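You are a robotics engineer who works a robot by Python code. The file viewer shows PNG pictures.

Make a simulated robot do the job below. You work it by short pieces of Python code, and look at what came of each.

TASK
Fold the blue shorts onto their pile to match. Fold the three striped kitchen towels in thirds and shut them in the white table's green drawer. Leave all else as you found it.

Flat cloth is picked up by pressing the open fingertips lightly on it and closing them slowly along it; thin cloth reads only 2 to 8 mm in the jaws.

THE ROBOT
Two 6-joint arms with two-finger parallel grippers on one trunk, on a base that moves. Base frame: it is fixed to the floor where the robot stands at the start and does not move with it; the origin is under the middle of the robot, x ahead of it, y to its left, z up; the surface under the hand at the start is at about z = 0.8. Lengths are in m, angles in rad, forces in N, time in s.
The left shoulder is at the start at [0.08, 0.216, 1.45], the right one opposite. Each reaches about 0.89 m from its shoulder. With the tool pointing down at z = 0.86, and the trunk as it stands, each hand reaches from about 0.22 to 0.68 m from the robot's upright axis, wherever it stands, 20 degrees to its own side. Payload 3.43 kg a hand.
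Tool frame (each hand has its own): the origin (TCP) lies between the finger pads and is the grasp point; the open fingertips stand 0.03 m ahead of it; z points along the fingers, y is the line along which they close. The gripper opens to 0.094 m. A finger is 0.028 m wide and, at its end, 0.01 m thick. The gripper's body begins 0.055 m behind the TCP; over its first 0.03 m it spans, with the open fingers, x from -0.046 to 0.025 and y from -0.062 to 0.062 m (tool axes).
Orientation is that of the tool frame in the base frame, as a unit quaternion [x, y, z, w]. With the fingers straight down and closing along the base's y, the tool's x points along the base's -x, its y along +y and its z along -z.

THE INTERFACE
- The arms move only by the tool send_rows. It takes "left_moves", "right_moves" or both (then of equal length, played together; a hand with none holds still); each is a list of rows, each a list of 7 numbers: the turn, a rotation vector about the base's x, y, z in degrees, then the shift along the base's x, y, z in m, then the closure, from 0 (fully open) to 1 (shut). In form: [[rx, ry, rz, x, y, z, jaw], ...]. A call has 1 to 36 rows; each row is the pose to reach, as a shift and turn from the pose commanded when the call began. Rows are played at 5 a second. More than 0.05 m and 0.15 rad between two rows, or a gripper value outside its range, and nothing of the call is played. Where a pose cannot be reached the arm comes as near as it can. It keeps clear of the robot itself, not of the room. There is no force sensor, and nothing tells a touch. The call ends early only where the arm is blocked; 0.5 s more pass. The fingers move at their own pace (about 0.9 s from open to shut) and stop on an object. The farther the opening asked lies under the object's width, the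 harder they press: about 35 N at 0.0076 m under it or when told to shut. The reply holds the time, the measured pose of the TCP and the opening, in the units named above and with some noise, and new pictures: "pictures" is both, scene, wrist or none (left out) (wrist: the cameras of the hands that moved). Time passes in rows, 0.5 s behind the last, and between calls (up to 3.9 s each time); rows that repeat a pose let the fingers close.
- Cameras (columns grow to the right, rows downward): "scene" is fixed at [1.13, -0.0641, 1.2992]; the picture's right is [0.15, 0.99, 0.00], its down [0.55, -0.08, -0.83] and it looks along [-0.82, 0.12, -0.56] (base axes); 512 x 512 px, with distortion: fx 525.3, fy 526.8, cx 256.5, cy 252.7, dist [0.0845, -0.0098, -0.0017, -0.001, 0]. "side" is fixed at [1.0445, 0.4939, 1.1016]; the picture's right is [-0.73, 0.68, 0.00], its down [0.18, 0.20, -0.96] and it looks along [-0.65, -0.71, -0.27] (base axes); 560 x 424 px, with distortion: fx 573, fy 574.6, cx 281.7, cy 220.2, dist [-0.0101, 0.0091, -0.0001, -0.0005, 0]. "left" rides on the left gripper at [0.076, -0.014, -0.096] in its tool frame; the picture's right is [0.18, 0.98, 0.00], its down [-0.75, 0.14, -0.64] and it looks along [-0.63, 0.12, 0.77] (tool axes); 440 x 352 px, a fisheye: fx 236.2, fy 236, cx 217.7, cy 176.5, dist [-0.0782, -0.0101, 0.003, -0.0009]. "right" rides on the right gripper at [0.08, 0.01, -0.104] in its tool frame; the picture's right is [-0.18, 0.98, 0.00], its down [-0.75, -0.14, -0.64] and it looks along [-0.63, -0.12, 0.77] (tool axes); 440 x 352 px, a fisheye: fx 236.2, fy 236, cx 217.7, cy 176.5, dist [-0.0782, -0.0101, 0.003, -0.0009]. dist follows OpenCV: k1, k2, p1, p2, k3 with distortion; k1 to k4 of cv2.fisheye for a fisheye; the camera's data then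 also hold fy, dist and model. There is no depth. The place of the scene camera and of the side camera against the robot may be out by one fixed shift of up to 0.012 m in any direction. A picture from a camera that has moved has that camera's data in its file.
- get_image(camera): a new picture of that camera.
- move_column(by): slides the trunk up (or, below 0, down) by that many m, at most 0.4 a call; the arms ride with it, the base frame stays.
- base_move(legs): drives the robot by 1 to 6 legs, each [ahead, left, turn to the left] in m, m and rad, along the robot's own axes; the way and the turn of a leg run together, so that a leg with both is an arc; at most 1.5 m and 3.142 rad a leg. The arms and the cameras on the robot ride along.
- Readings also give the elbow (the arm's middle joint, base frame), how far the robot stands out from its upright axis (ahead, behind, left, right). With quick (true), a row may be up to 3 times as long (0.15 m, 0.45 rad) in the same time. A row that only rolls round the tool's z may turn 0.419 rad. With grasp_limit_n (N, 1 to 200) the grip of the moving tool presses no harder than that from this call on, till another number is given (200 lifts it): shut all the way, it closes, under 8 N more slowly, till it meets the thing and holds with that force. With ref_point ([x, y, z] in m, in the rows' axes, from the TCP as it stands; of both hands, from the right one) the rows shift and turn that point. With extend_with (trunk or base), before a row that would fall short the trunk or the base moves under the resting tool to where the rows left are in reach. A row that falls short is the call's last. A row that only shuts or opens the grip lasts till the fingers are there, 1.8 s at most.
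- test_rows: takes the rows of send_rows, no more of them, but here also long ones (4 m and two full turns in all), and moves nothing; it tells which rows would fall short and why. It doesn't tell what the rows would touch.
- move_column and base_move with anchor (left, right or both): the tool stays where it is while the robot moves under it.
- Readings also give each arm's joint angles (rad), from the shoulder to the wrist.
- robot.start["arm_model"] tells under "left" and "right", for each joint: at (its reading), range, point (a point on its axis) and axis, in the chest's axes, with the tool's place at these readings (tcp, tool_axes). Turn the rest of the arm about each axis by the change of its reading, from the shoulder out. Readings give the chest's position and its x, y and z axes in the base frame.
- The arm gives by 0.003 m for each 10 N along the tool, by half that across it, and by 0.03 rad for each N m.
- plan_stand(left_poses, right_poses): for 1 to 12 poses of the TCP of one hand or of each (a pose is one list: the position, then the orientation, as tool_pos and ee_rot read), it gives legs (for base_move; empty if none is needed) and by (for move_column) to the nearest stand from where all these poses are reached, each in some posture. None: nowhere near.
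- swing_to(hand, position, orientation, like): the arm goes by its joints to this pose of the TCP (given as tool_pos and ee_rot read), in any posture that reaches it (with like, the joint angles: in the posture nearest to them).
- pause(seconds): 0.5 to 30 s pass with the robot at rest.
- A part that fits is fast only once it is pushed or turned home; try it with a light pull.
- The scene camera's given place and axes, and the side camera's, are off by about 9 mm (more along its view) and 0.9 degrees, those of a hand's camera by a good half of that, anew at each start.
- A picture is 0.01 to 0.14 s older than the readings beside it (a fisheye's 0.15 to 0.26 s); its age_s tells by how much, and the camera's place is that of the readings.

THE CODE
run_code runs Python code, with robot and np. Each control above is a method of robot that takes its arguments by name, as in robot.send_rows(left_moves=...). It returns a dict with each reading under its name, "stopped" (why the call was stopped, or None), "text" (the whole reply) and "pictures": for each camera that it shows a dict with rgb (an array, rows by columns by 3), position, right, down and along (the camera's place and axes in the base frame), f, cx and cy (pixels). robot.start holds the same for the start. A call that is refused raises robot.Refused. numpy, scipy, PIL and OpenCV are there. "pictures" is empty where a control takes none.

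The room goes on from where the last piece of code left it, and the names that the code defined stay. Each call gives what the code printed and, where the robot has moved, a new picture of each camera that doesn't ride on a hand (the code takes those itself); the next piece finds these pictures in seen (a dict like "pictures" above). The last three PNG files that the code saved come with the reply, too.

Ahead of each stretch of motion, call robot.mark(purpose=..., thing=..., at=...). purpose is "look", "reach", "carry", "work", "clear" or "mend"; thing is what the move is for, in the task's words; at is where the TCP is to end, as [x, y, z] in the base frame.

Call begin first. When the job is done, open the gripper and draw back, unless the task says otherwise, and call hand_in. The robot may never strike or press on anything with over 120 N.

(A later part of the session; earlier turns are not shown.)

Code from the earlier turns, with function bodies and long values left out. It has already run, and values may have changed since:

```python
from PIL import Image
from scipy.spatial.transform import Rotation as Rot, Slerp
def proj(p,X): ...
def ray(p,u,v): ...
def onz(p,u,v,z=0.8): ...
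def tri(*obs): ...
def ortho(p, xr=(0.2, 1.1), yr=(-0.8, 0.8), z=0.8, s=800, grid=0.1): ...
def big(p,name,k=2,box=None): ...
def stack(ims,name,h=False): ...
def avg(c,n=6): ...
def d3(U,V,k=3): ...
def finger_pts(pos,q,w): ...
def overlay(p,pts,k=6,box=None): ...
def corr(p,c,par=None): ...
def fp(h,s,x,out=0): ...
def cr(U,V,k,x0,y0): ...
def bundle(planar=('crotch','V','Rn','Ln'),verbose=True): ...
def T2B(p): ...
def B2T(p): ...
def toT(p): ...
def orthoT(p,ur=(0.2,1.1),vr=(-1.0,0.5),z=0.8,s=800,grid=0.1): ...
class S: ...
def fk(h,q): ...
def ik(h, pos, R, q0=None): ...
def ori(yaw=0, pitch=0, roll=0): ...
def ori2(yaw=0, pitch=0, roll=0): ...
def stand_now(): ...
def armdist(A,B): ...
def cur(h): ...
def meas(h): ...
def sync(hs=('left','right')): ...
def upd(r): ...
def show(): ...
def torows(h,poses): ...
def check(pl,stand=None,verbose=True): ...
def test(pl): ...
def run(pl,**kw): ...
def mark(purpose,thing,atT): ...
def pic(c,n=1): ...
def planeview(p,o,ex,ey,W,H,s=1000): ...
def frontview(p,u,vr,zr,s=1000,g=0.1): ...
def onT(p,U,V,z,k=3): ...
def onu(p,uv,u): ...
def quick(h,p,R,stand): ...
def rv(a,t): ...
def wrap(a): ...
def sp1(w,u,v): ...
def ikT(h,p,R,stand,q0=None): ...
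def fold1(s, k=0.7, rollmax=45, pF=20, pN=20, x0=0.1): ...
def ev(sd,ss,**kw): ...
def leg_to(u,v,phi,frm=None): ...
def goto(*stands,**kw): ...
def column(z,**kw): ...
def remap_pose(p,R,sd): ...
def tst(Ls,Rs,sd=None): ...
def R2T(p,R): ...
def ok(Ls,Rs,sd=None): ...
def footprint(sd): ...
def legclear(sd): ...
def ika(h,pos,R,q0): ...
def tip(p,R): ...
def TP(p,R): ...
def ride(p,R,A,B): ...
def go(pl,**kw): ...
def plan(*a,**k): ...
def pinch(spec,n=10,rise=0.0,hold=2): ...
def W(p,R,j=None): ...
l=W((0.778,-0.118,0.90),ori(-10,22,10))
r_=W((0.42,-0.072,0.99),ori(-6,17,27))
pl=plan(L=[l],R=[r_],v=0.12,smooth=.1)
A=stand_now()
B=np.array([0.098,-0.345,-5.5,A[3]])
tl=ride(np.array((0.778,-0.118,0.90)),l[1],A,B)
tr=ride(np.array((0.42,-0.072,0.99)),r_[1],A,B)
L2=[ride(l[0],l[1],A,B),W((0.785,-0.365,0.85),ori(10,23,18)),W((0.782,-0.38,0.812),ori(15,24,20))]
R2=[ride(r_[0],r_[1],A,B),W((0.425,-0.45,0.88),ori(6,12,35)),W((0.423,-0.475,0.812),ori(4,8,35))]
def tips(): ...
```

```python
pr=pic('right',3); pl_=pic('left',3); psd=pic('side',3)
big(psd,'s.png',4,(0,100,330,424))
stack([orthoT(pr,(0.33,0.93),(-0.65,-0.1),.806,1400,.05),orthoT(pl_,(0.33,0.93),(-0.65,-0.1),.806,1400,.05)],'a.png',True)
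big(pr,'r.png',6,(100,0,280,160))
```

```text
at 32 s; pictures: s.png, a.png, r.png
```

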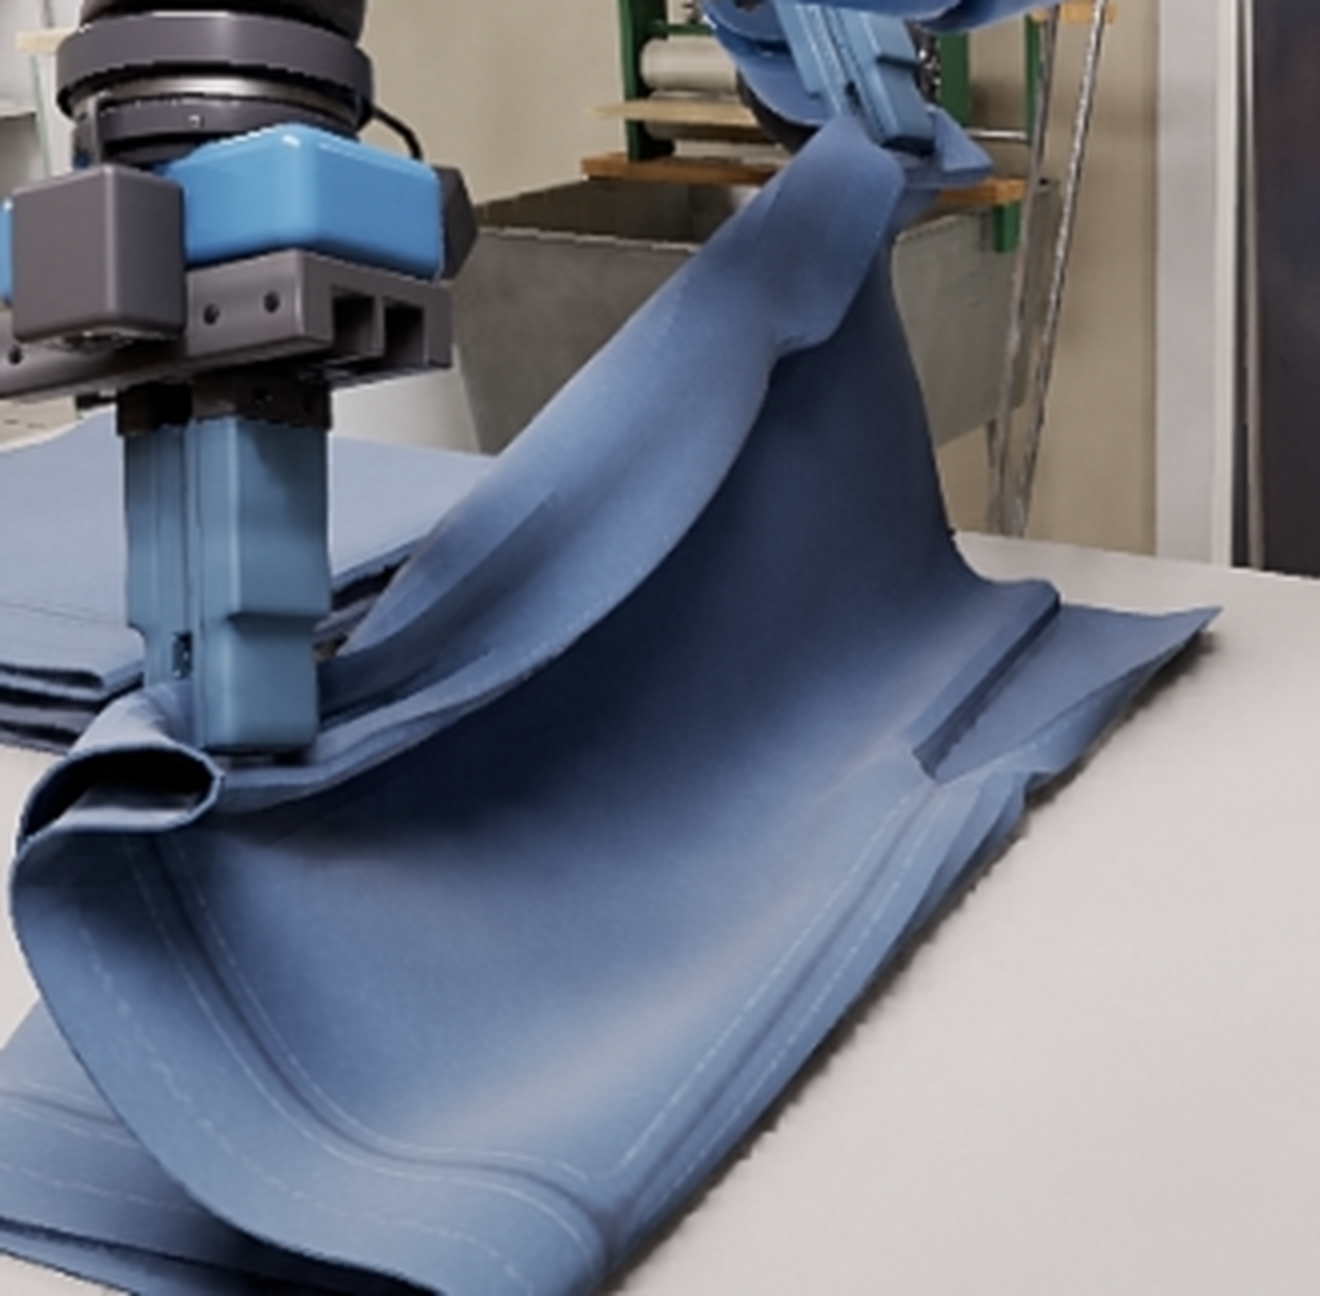

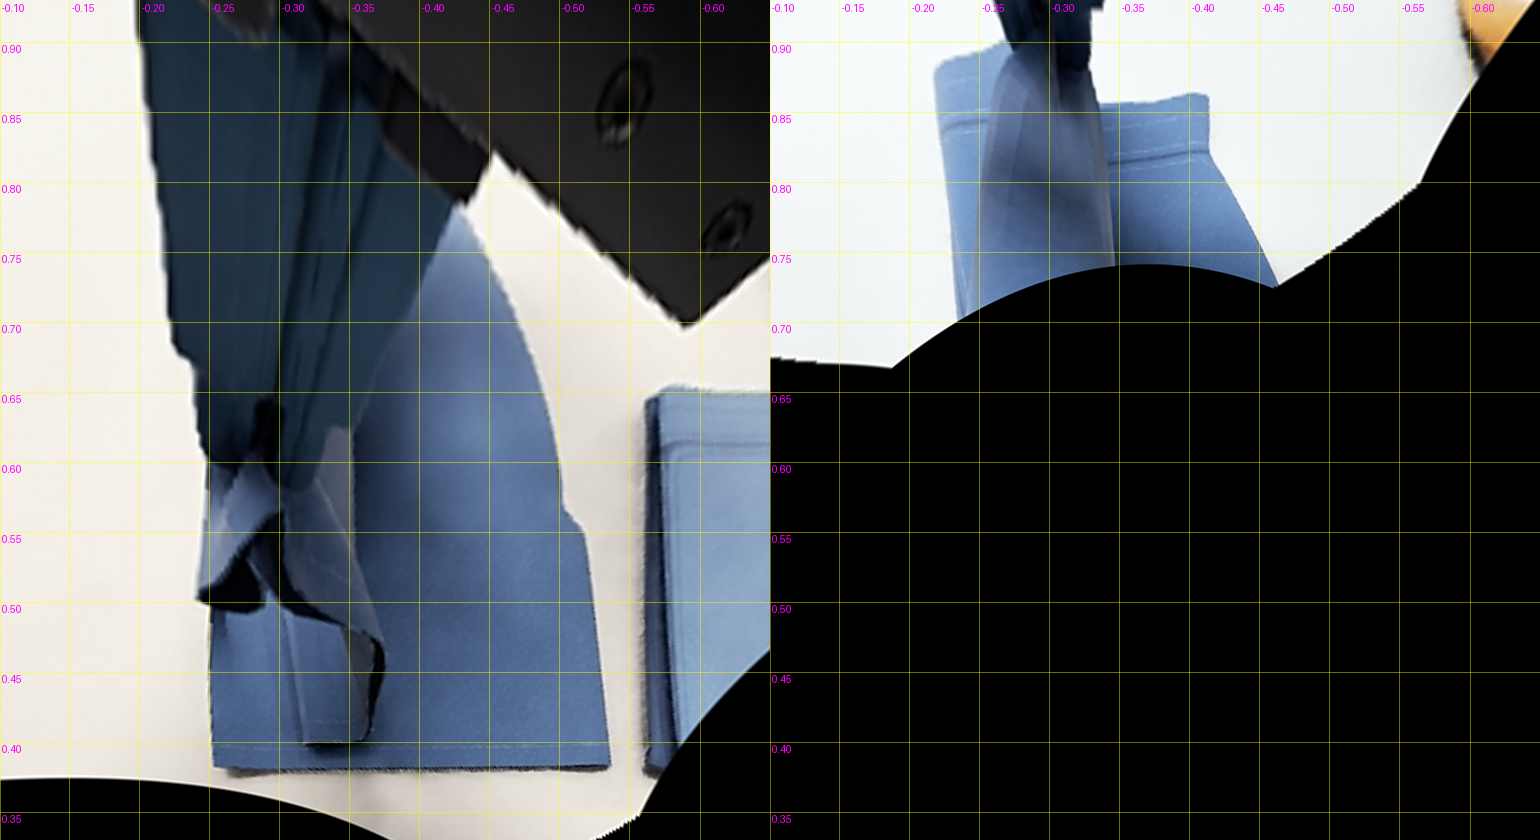

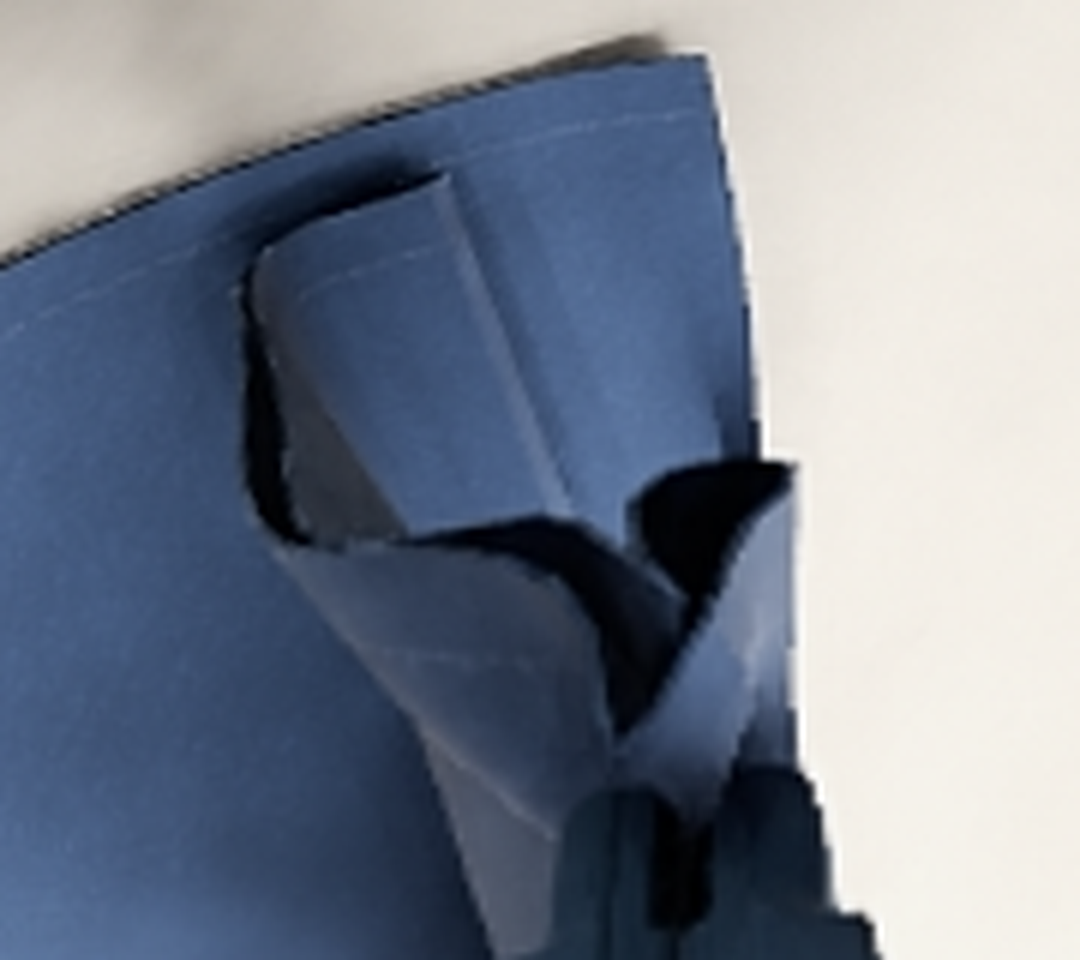

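```python
Rl=cur('left')[1]; Rr=cur('right')[1]
pl=plan(L=[W((0.783,-0.285,0.897),Rl)],R=[W((0.425,-0.287,0.985),Rot.from_euler('x',-6,degrees=True)*Rot.from_euler('y',-5,degrees=True)*Rr)],v=0.10)
check(pl); mark('mend','blue shorts',pl['right'][-1][0])
def look3(ur=(0.33,0.93),vr=(-0.65,-0.1),z=.806,s=1300):
    pr=pic('right',2); pl_=pic('left',2); psd=pic('side',2); psc=pic('scene',2)
    stack([Image.fromarray(pl_['rgb']).resize((880,704),Image.LANCZOS),Image.fromarray(pr['rgb']).resize((880,704),Image.LANCZOS)],'h.png',True)
    stack([orthoT(pr,ur,vr,z,s,.05),orthoT(psc,ur,vr,z,s,.05)],'a.png',True)
    big(psd,'s.png',3,(0,100,420,424))
if go(pl): look3(); tips()
```

```text
rows 7 ik err [0. 0.] at [0 0] arm dist 0.092 at 6 elbow z 0.986 dq 0.09 
  end q {'left': array([-0.29,  0.6 ,  0.  ,  1.21, -0.34, -1.57,  0.34]), 'right': array([-0.81, -0.01,  0.  ,  2.39,  0.12, -1.9 ,  0.72])}
every row is in reach
t 33.6 stopped None stand [ 0.0917 -0.3406 -5.2417  1.3498]
left T [ 0.7732 -0.2944  0.9246] err [ 0.0003 -0.0025  0.0002] rot err 0.2 w 0.0046 q [-0.3   0.6   0.    1.22 -0.35 -1.58  0.35]
right T [ 0.4169 -0.3012  1.0107] err [-0.     -0.0024 -0.0007] rot err 0.4 w 0.0042 q [-0.8  -0.03  0.    2.41  0.13 -1.89  0.72]
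left tip [ 0.7833 -0.2875  0.8972] z [ 0.335   0.2306 -0.9135] y [-0.0363  0.972   0.2321]
right tip [ 0.425  -0.2893  0.9844] z [ 0.2718  0.394  -0.878 ] y [-0.1173  0.9191  0.3761]
at 34 s; pictures: scene, side, h.png, a.png, s.png
```

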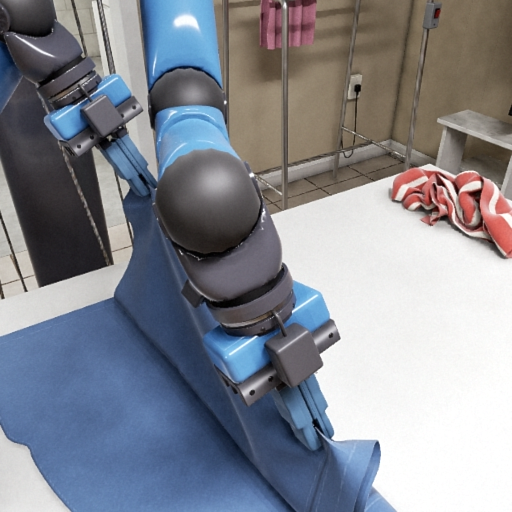

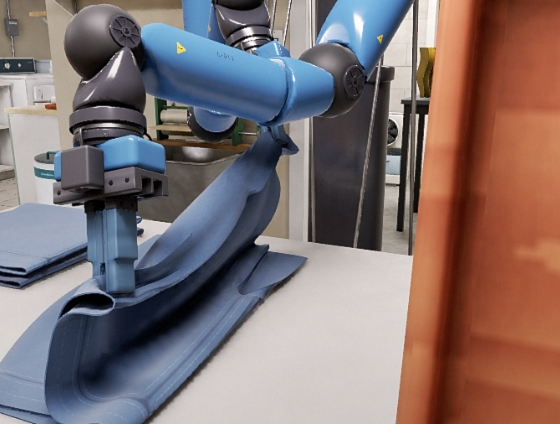

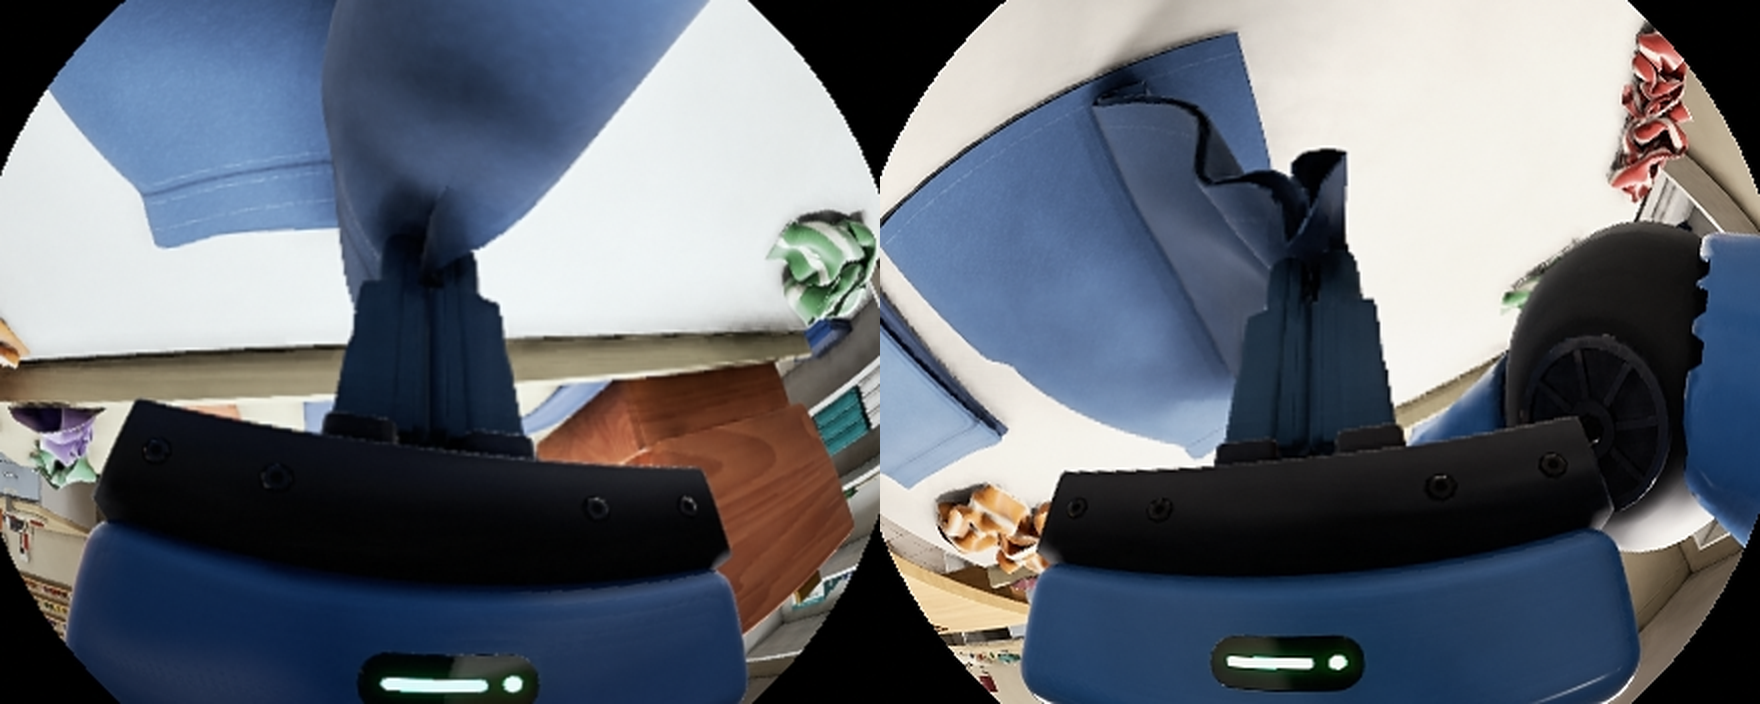

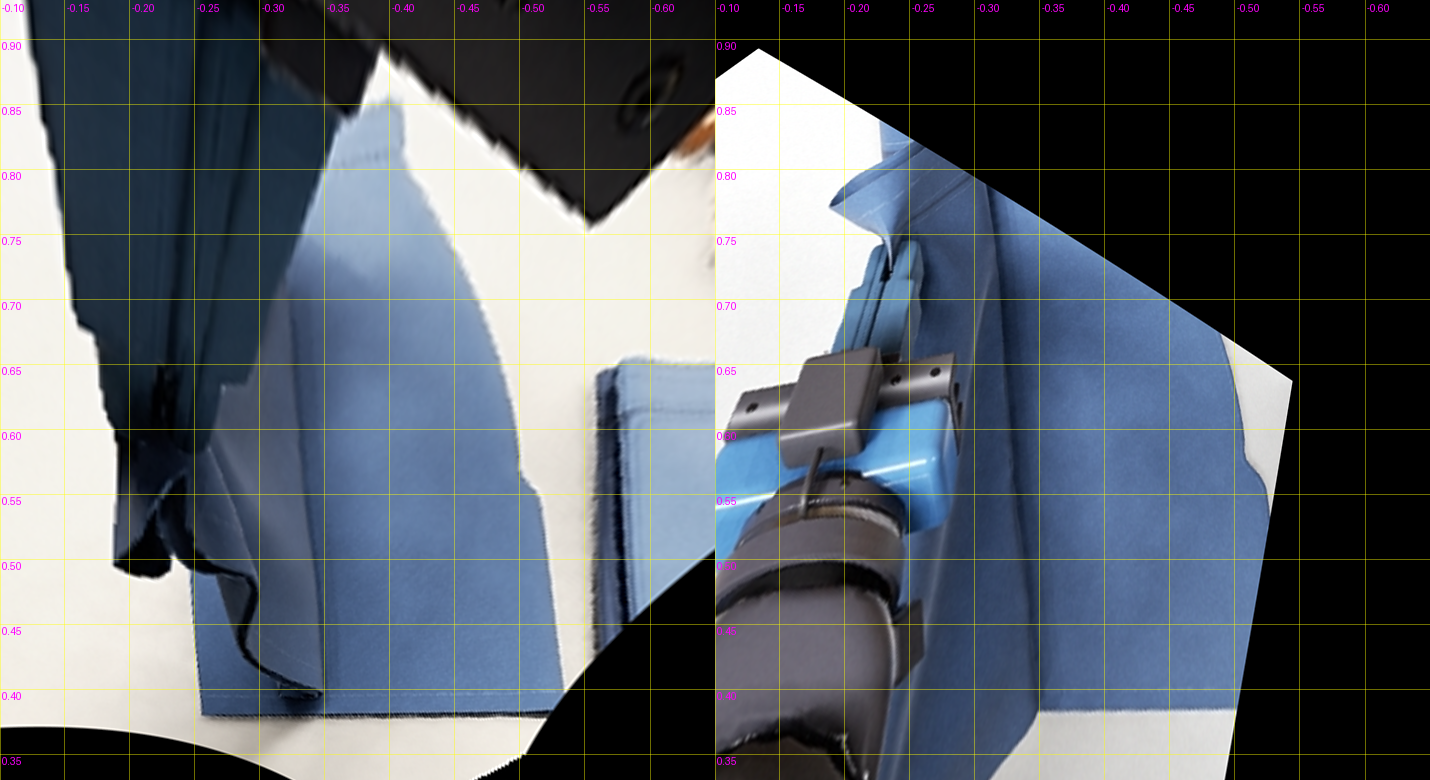

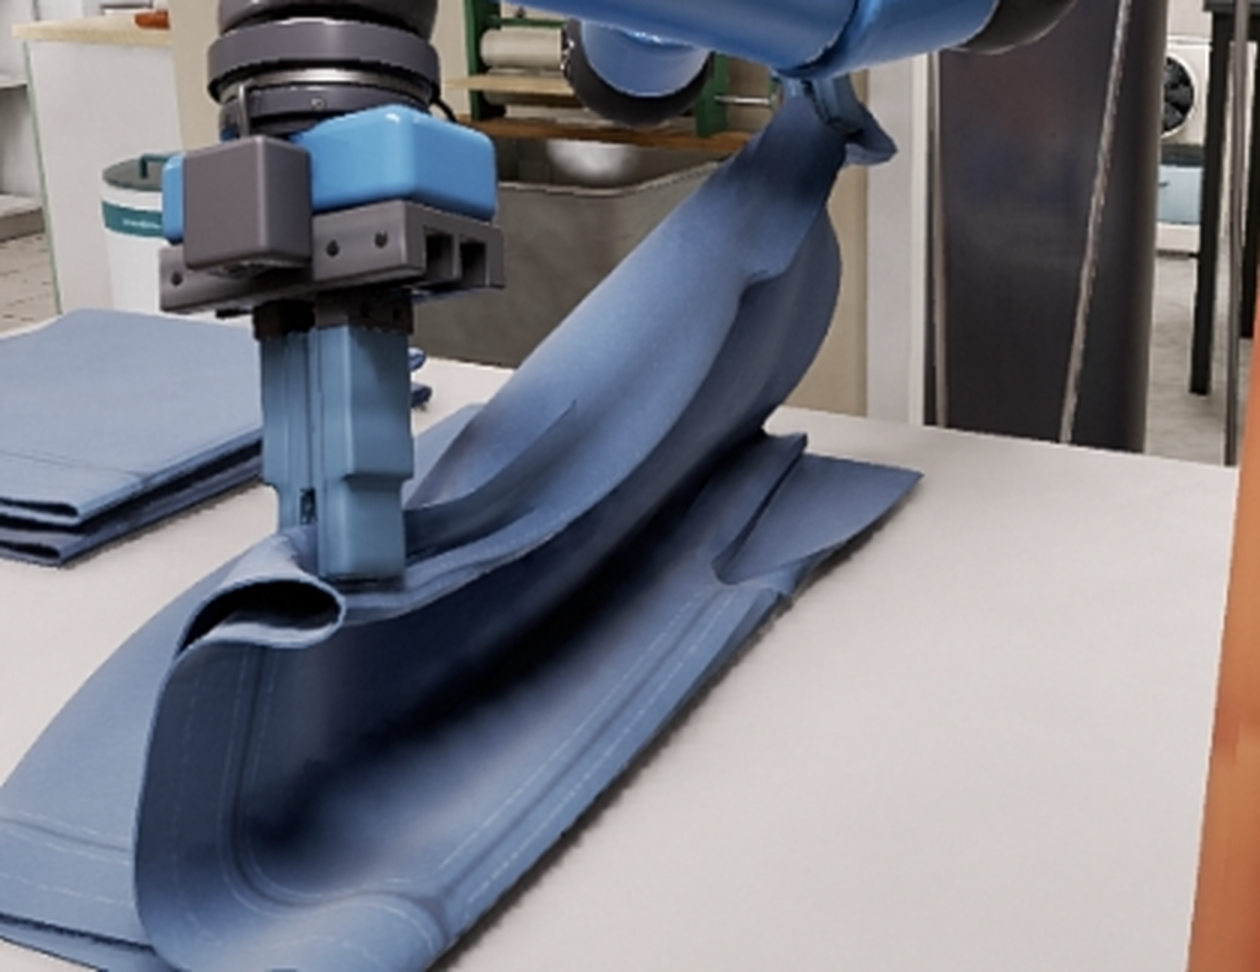

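```python
for rl in [(22,8),(18,0),(15,-8)]:
  for rr in [(30,35),(35,30),(40,25),(30,45),(45,35)]:
    l=W((0.785,-0.225,0.955),ori(2,*rl)); r_=W((0.425,-0.228,1.048),ori(0,*rr)); sd=stand_now()
    a=ikT('left',*l[:2],sd);b=ikT('right',*r_[:2],sd)
    print(rl,rr,np.round(a[0],2),round(a[1],3),np.round(b[0],2),round(b[1],3),round(armdist(a[2],b[2]),3),tst([l[:2]],[r_[:2]])[:90])
```

```text
(22, 8) (30, 35) [-0.15  0.55  0.    1.49 -0.22 -1.69  0.18] 0.0 [-1.04  0.02  0.    2.46 -0.12 -1.7   1.05] 0.011 0.056 right hand would fall short: row 1 (row 1: the arm would meet the other arm; short by 0.05
(22, 8) (35, 30) [-0.15  0.55  0.    1.49 -0.22 -1.69  0.18] 0.0 [-1.13  0.03  0.    2.44 -0.3  -1.73  1.05] 0.03 0.055 right hand would fall short: row 1 (row 1: the arm would meet the other arm; short by 0.05
(22, 8) (40, 25) [-0.15  0.55  0.    1.49 -0.22 -1.69  0.18] 0.0 [-1.22  0.05  0.    2.4  -0.47 -1.75  1.04] 0.047 0.053 right hand would fall short: row 1 (row 1: the arm would meet the other arm; short by 0.06
(22, 8) (30, 45) [-0.15  0.55  0.    1.49 -0.22 -1.69  0.18] 0.0 [-0.98 -0.1   0.    2.48  0.   -1.48  1.11] 0.0 0.059 right hand would fall short: row 1 (row 1: the arm would meet the other arm; short by 0.05
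(22, 8) (45, 35) [-0.15  0.55  0.    1.49 -0.22 -1.69  0.18] 0.0 [-1.24 -0.07  0.    2.43 -0.5  -1.51  1.21] 0.051 0.055 right hand would fall short: row 1 (row 1: the arm would meet the other arm; short by 0.05
(18, 0) (30, 35) [-0.08  0.58  0.    1.46 -0.05 -1.73  0.19] 0.0 [-1.04  0.02  0.    2.46 -0.12 -1.7   1.05] 0.011 0.07 right hand would fall short: row 1 (row 1: the arm would meet the other arm; short by 0.04
(18, 0) (35, 30) [-0.08  0.58  0.    1.46 -0.05 -1.73  0.19] 0.0 [-1.13  0.03  0.    2.44 -0.3  -1.73  1.05] 0.03 0.068 right hand would fall short: row 1 (row 1: the arm would meet the other arm; short by 0.04
(18, 0) (40, 25) [-0.08  0.58  0.    1.46 -0.05 -1.73  0.19] 0.0 [-1.22  0.05  0.    2.4  -0.47 -1.75  1.04] 0.047 0.066 right hand would fall short: row 1 (row 1: the arm would meet the other arm; short by 0.04
(18, 0) (30, 45) [-0.08  0.58  0.    1.46 -0.05 -1.73  0.19] 0.0 [-0.98 -0.1   0.    2.48  0.   -1.48  1.11] 0.0 0.074 right hand would fall short: row 1 (row 1: the arm would meet the other arm; short by 0.04
(18, 0) (45, 35) [-0.08  0.58  0.    1.46 -0.05 -1.73  0.19] 0.0 [-1.24 -0.07  0.    2.43 -0.5  -1.51  1.21] 0.051 0.068 right hand would fall short: row 1 (row 1: the arm would meet the other arm; short by 0.04
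(15, -8) (30, 35) [-0.02  0.6   0.    1.43  0.11 -1.75  0.2 ] 0.0 [-1.04  0.02  0.    2.46 -0.12 -1.7   1.05] 0.011 0.085 every row is in reach
(15, -8) (35, 30) [-0.02  0.6   0.    1.43  0.11 -1.75  0.2 ] 0.0 [-1.13  0.03  0.    2.44 -0.3  -1.73  1.05] 0.03 0.083 right hand would fall short: row 1 (row 1: the arm would meet the robot's body; short by 0
(15, -8) (40, 25) [-0.02  0.6   0.    1.43  0.11 -1.75  0.2 ] 0.0 [-1.22  0.05  0.    2.4  -0.47 -1.75  1.04] 0.047 0.08 right hand would fall short: row 1 (row 1: the arm would meet the robot's body; short by 0
(15, -8) (30, 45) [-0.02  0.6   0.    1.43  0.11 -1.75  0.2 ] 0.0 [-0.98 -0.1   0.    2.48  0.   -1.48  1.11] 0.0 0.088 every row is in reach
(15, -8) (45, 35) [-0.02  0.6   0.    1.43  0.11 -1.75  0.2 ] 0.0 [-1.24 -0.07  0.    2.43 -0.5  -1.51  1.21] 0.051 0.084 right hand would fall short: row 1 (row 1: the arm would meet the robot's body; short by 0
at 34 s; pictures: scene, side
```

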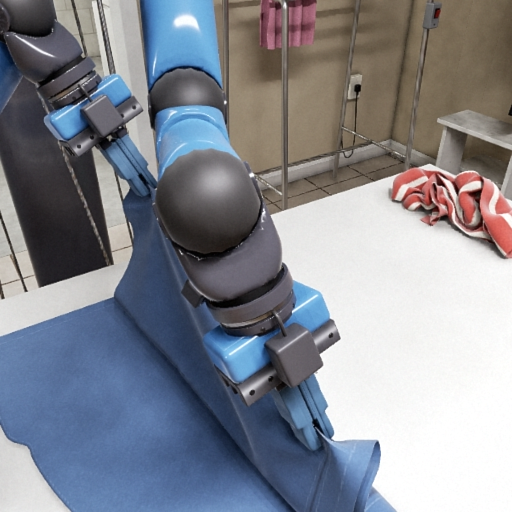

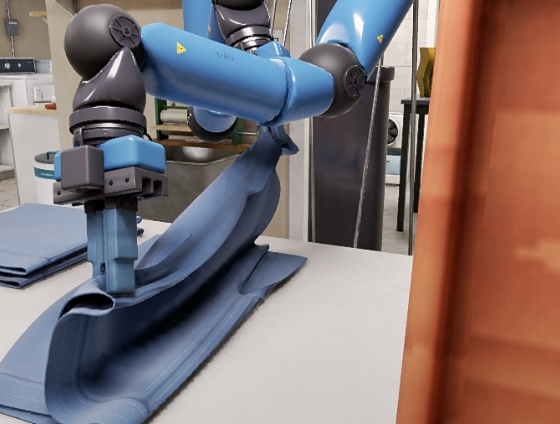

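```python
l=W((0.785,-0.220,0.957),ori(2,12,-14)); r_=W((0.425,-0.222,1.05),ori(0,24,47))
lm=W((0.784,-0.255,0.935),ori(2,14,-6)); rm=W((0.425,-0.265,1.02),ori(0,21,38))
pl=plan(L=[lm,l],R=[rm,r_],v=0.10)
check(pl); mark('mend','blue shorts',r_[0])
if go(pl): look3(); tips()
```

```text
rows 9 ik err [0. 0.] at [0 0] arm dist 0.093 at 0 elbow z 0.986 dq 0.11 
  end q {'left': array([ 0.03,  0.63,  0.  ,  1.38,  0.23, -1.78,  0.19]), 'right': array([-0.89, -0.06,  0.  ,  2.47,  0.17, -1.52,  1.06])}
every row is in reach
t 36.6 stopped None stand [ 0.0917 -0.3405 -5.2417  1.3498]
left T [ 0.7787 -0.2153  0.9852] err [-0.0001 -0.0024 -0.0003] rot err 0.3 w 0.0046 q [ 0.02  0.62  0.    1.4   0.22 -1.78  0.2 ]
right T [ 0.4129 -0.244   1.0684] err [ 0.0001 -0.0019 -0.0003] rot err 0.3 w 0.0042 q [-0.88 -0.08  0.    2.48  0.19 -1.52  1.05]
left tip [ 0.7849 -0.2223  0.9567] z [ 0.2085 -0.2323 -0.95  ] y [-0.0343  0.969  -0.2445]
right tip [ 0.425  -0.2238  1.0497] z [ 0.4034  0.671  -0.6222] y [-0.0041  0.6812  0.732 ]
at 38 s; pictures: scene, side, h.png, a.png, s.png
```

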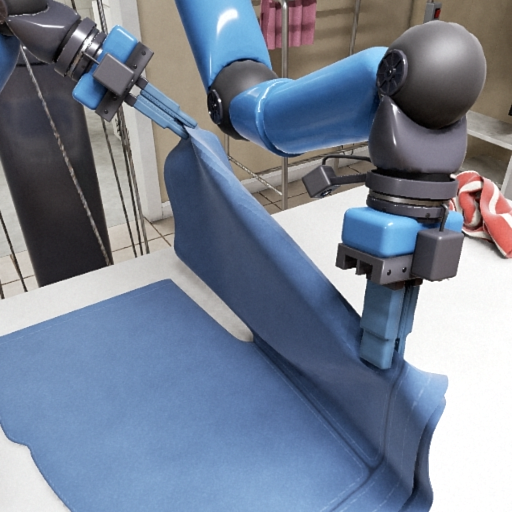

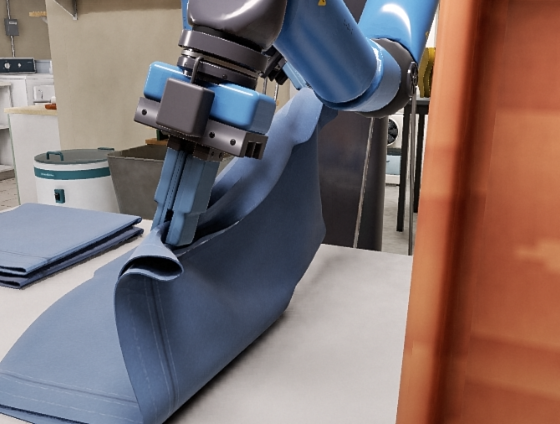

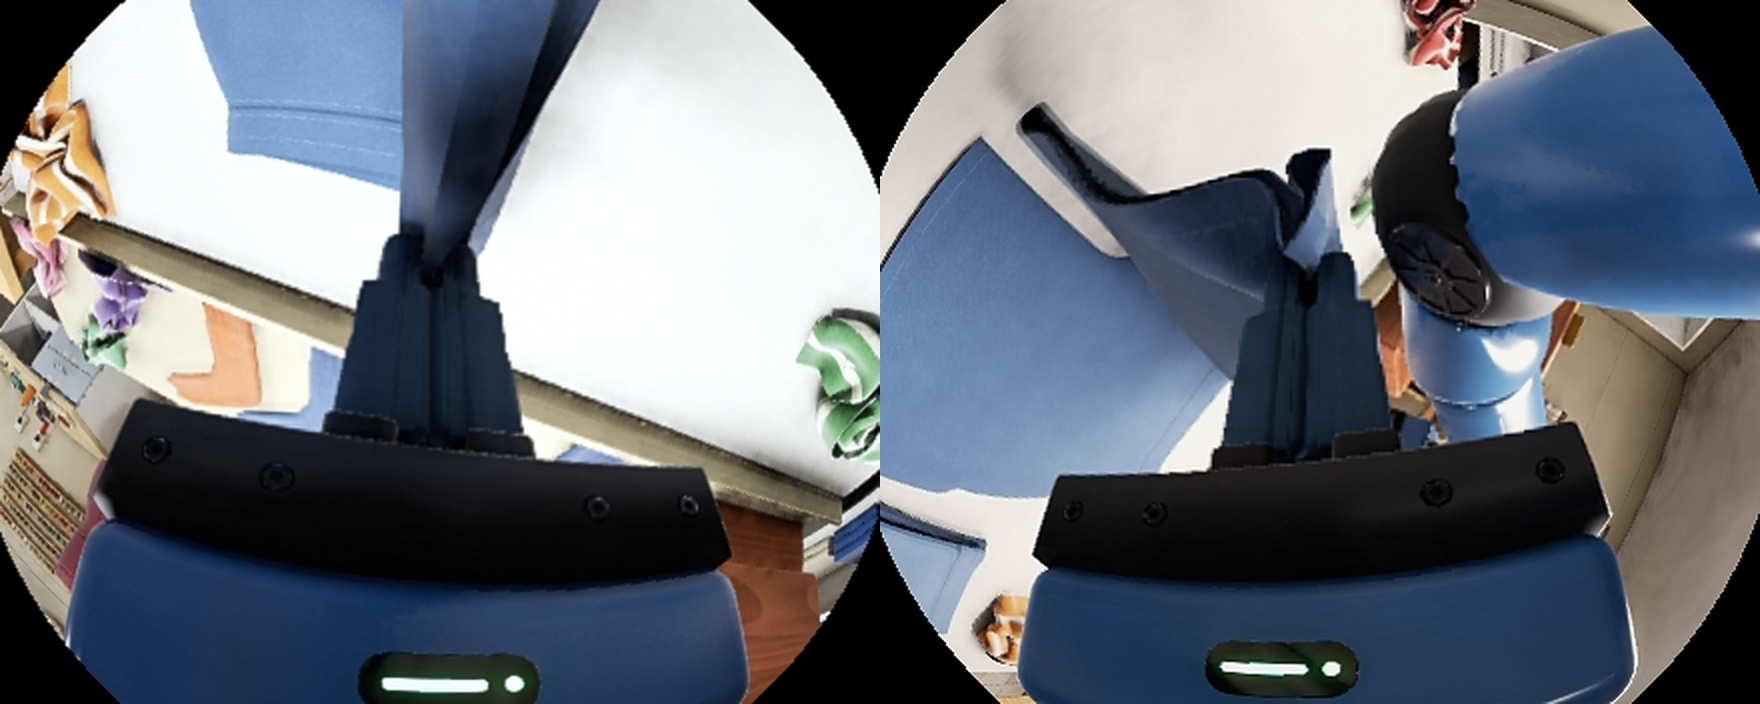

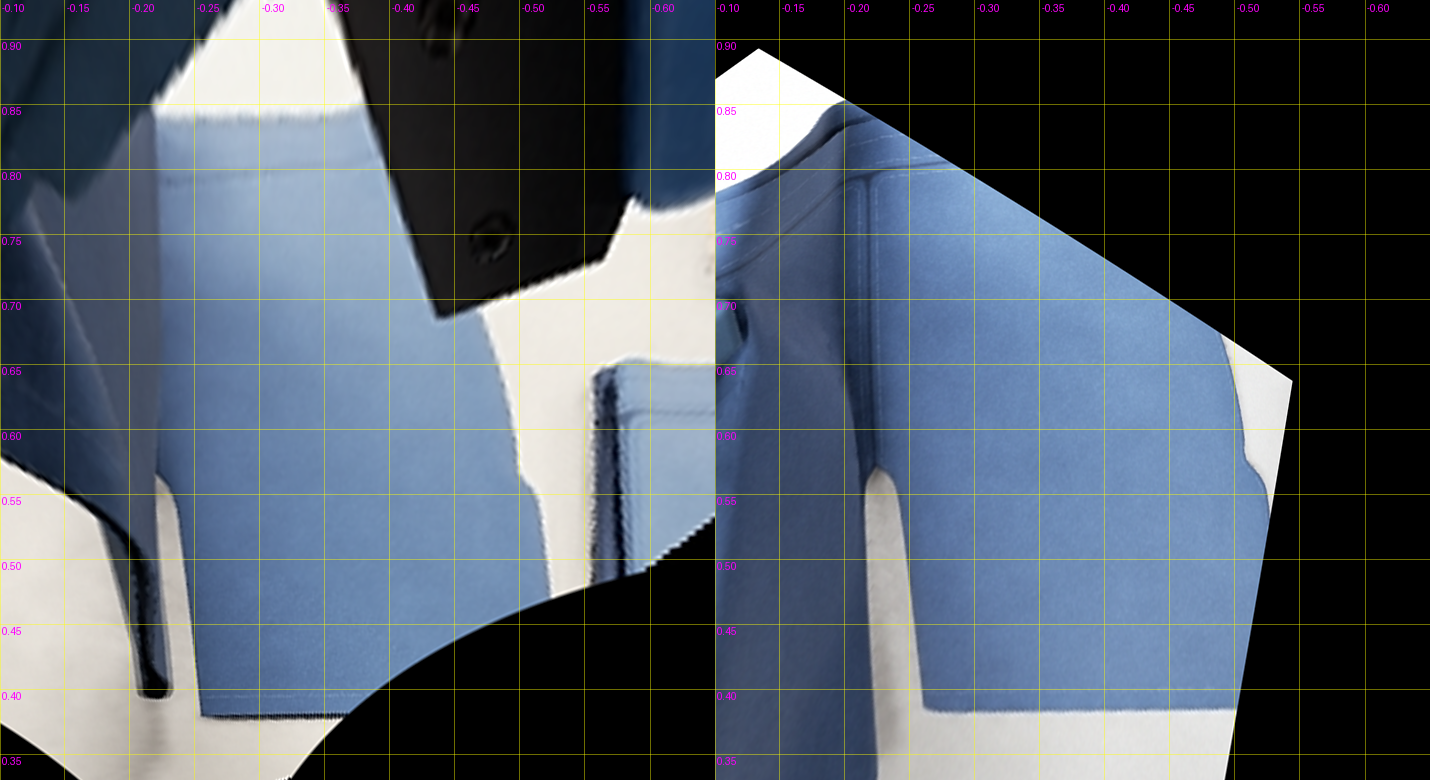

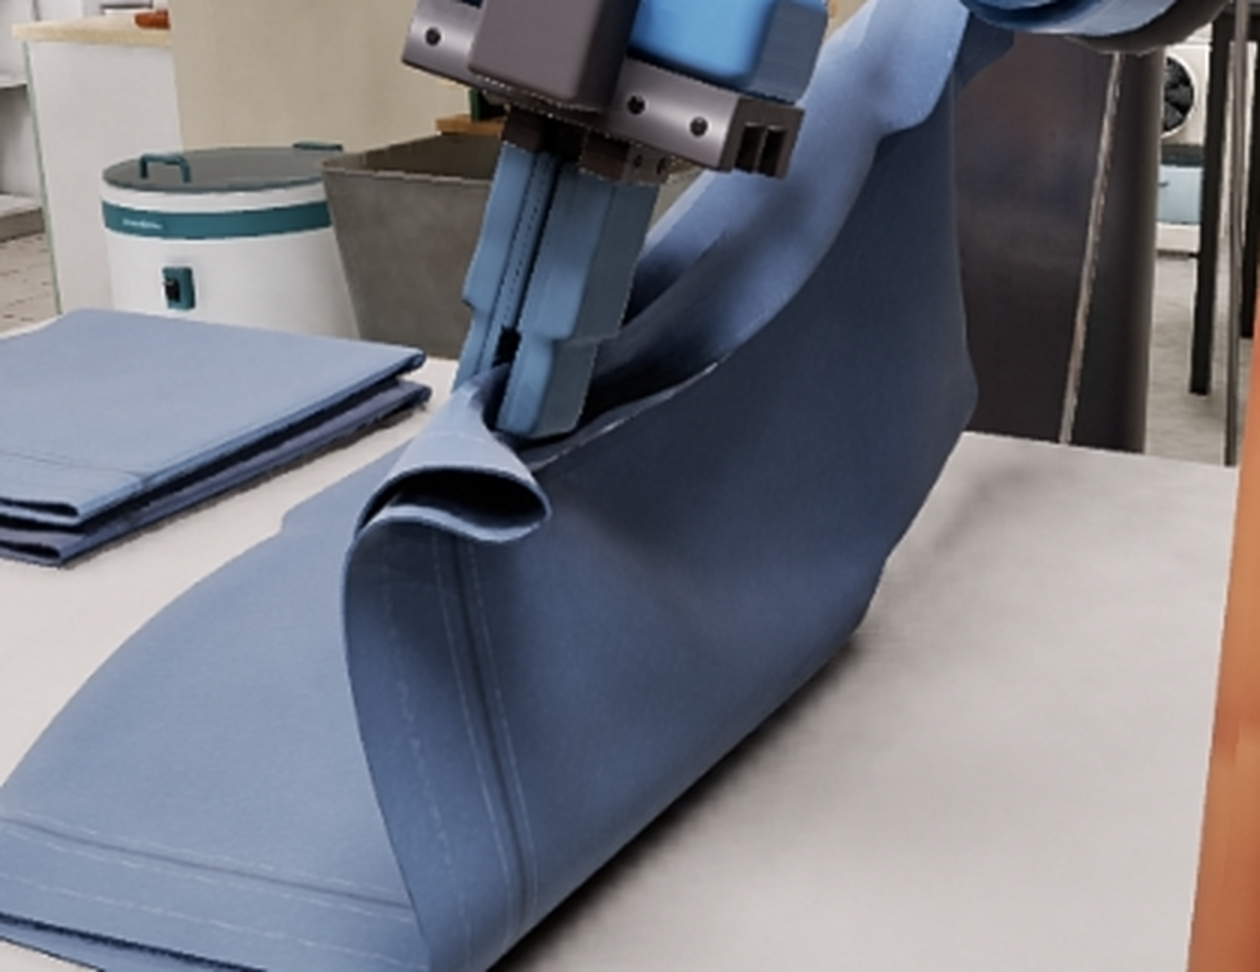

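```python
v0=-0.220
Ls=[W((0.783,v0-0.040,0.803+0.128),ori(4,15,-5)),W((0.782,v0-0.078,0.803+.092),ori(7,19,4)),W((0.781,v0-.115,.803+.055),ori(10,22,12)),W((0.780,v0-.152,.803+.020),ori(14,26,18))]
Rs=[W((0.420,v0-0.06,0.803+.205),ori(1,20,43)),W((0.418,v0-.12,.803+.147),ori(2,16,40)),W((0.418,v0-.18,.803+.085),ori(3,12,37)),W((0.420,v0-.245,.803+.020),ori(4,8,35))]
pl=plan(L=Ls,R=Rs,v=0.12)
check(pl); mark('work','blue shorts',Rs[-1][0])
if go(pl): look3(); tips()
```

```text
rows 17 ik err [0. 0.] at [0 0] arm dist 0.099 at 0 elbow z 0.986 dq 0.09 
  end q {'left': array([-0.47,  0.7 ,  0.  ,  0.75, -0.52, -1.24,  0.85]), 'right': array([ 0.06, -0.32,  0.  ,  2.07,  0.62, -1.66, -0.09])}
every row is in reach
t 41.8 stopped None stand [ 0.0917 -0.3405 -5.2417  1.3498]
left T [ 0.7667 -0.3822  0.8488] err [-0.0001 -0.0019  0.0002] rot err 0.3 w 0.0046 q [-0.48  0.7   0.    0.76 -0.52 -1.25  0.85]
right T [ 0.4149 -0.4838  0.8478] err [-0.0009 -0.0018  0.0005] rot err 0.5 w 0.0042 q [ 0.08 -0.33  0.    2.08  0.63 -1.67 -0.11]
left tip [ 0.7798 -0.3738  0.8231] z [ 0.4358  0.2811 -0.855 ] y [-0.2179  0.9547  0.2028]
right tip [ 0.4192 -0.4666  0.8236] z [ 0.1415  0.5727 -0.8075] y [-0.0647  0.8193  0.5697]
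at 42 s; pictures: scene, side, h.png, a.png, s.png
```

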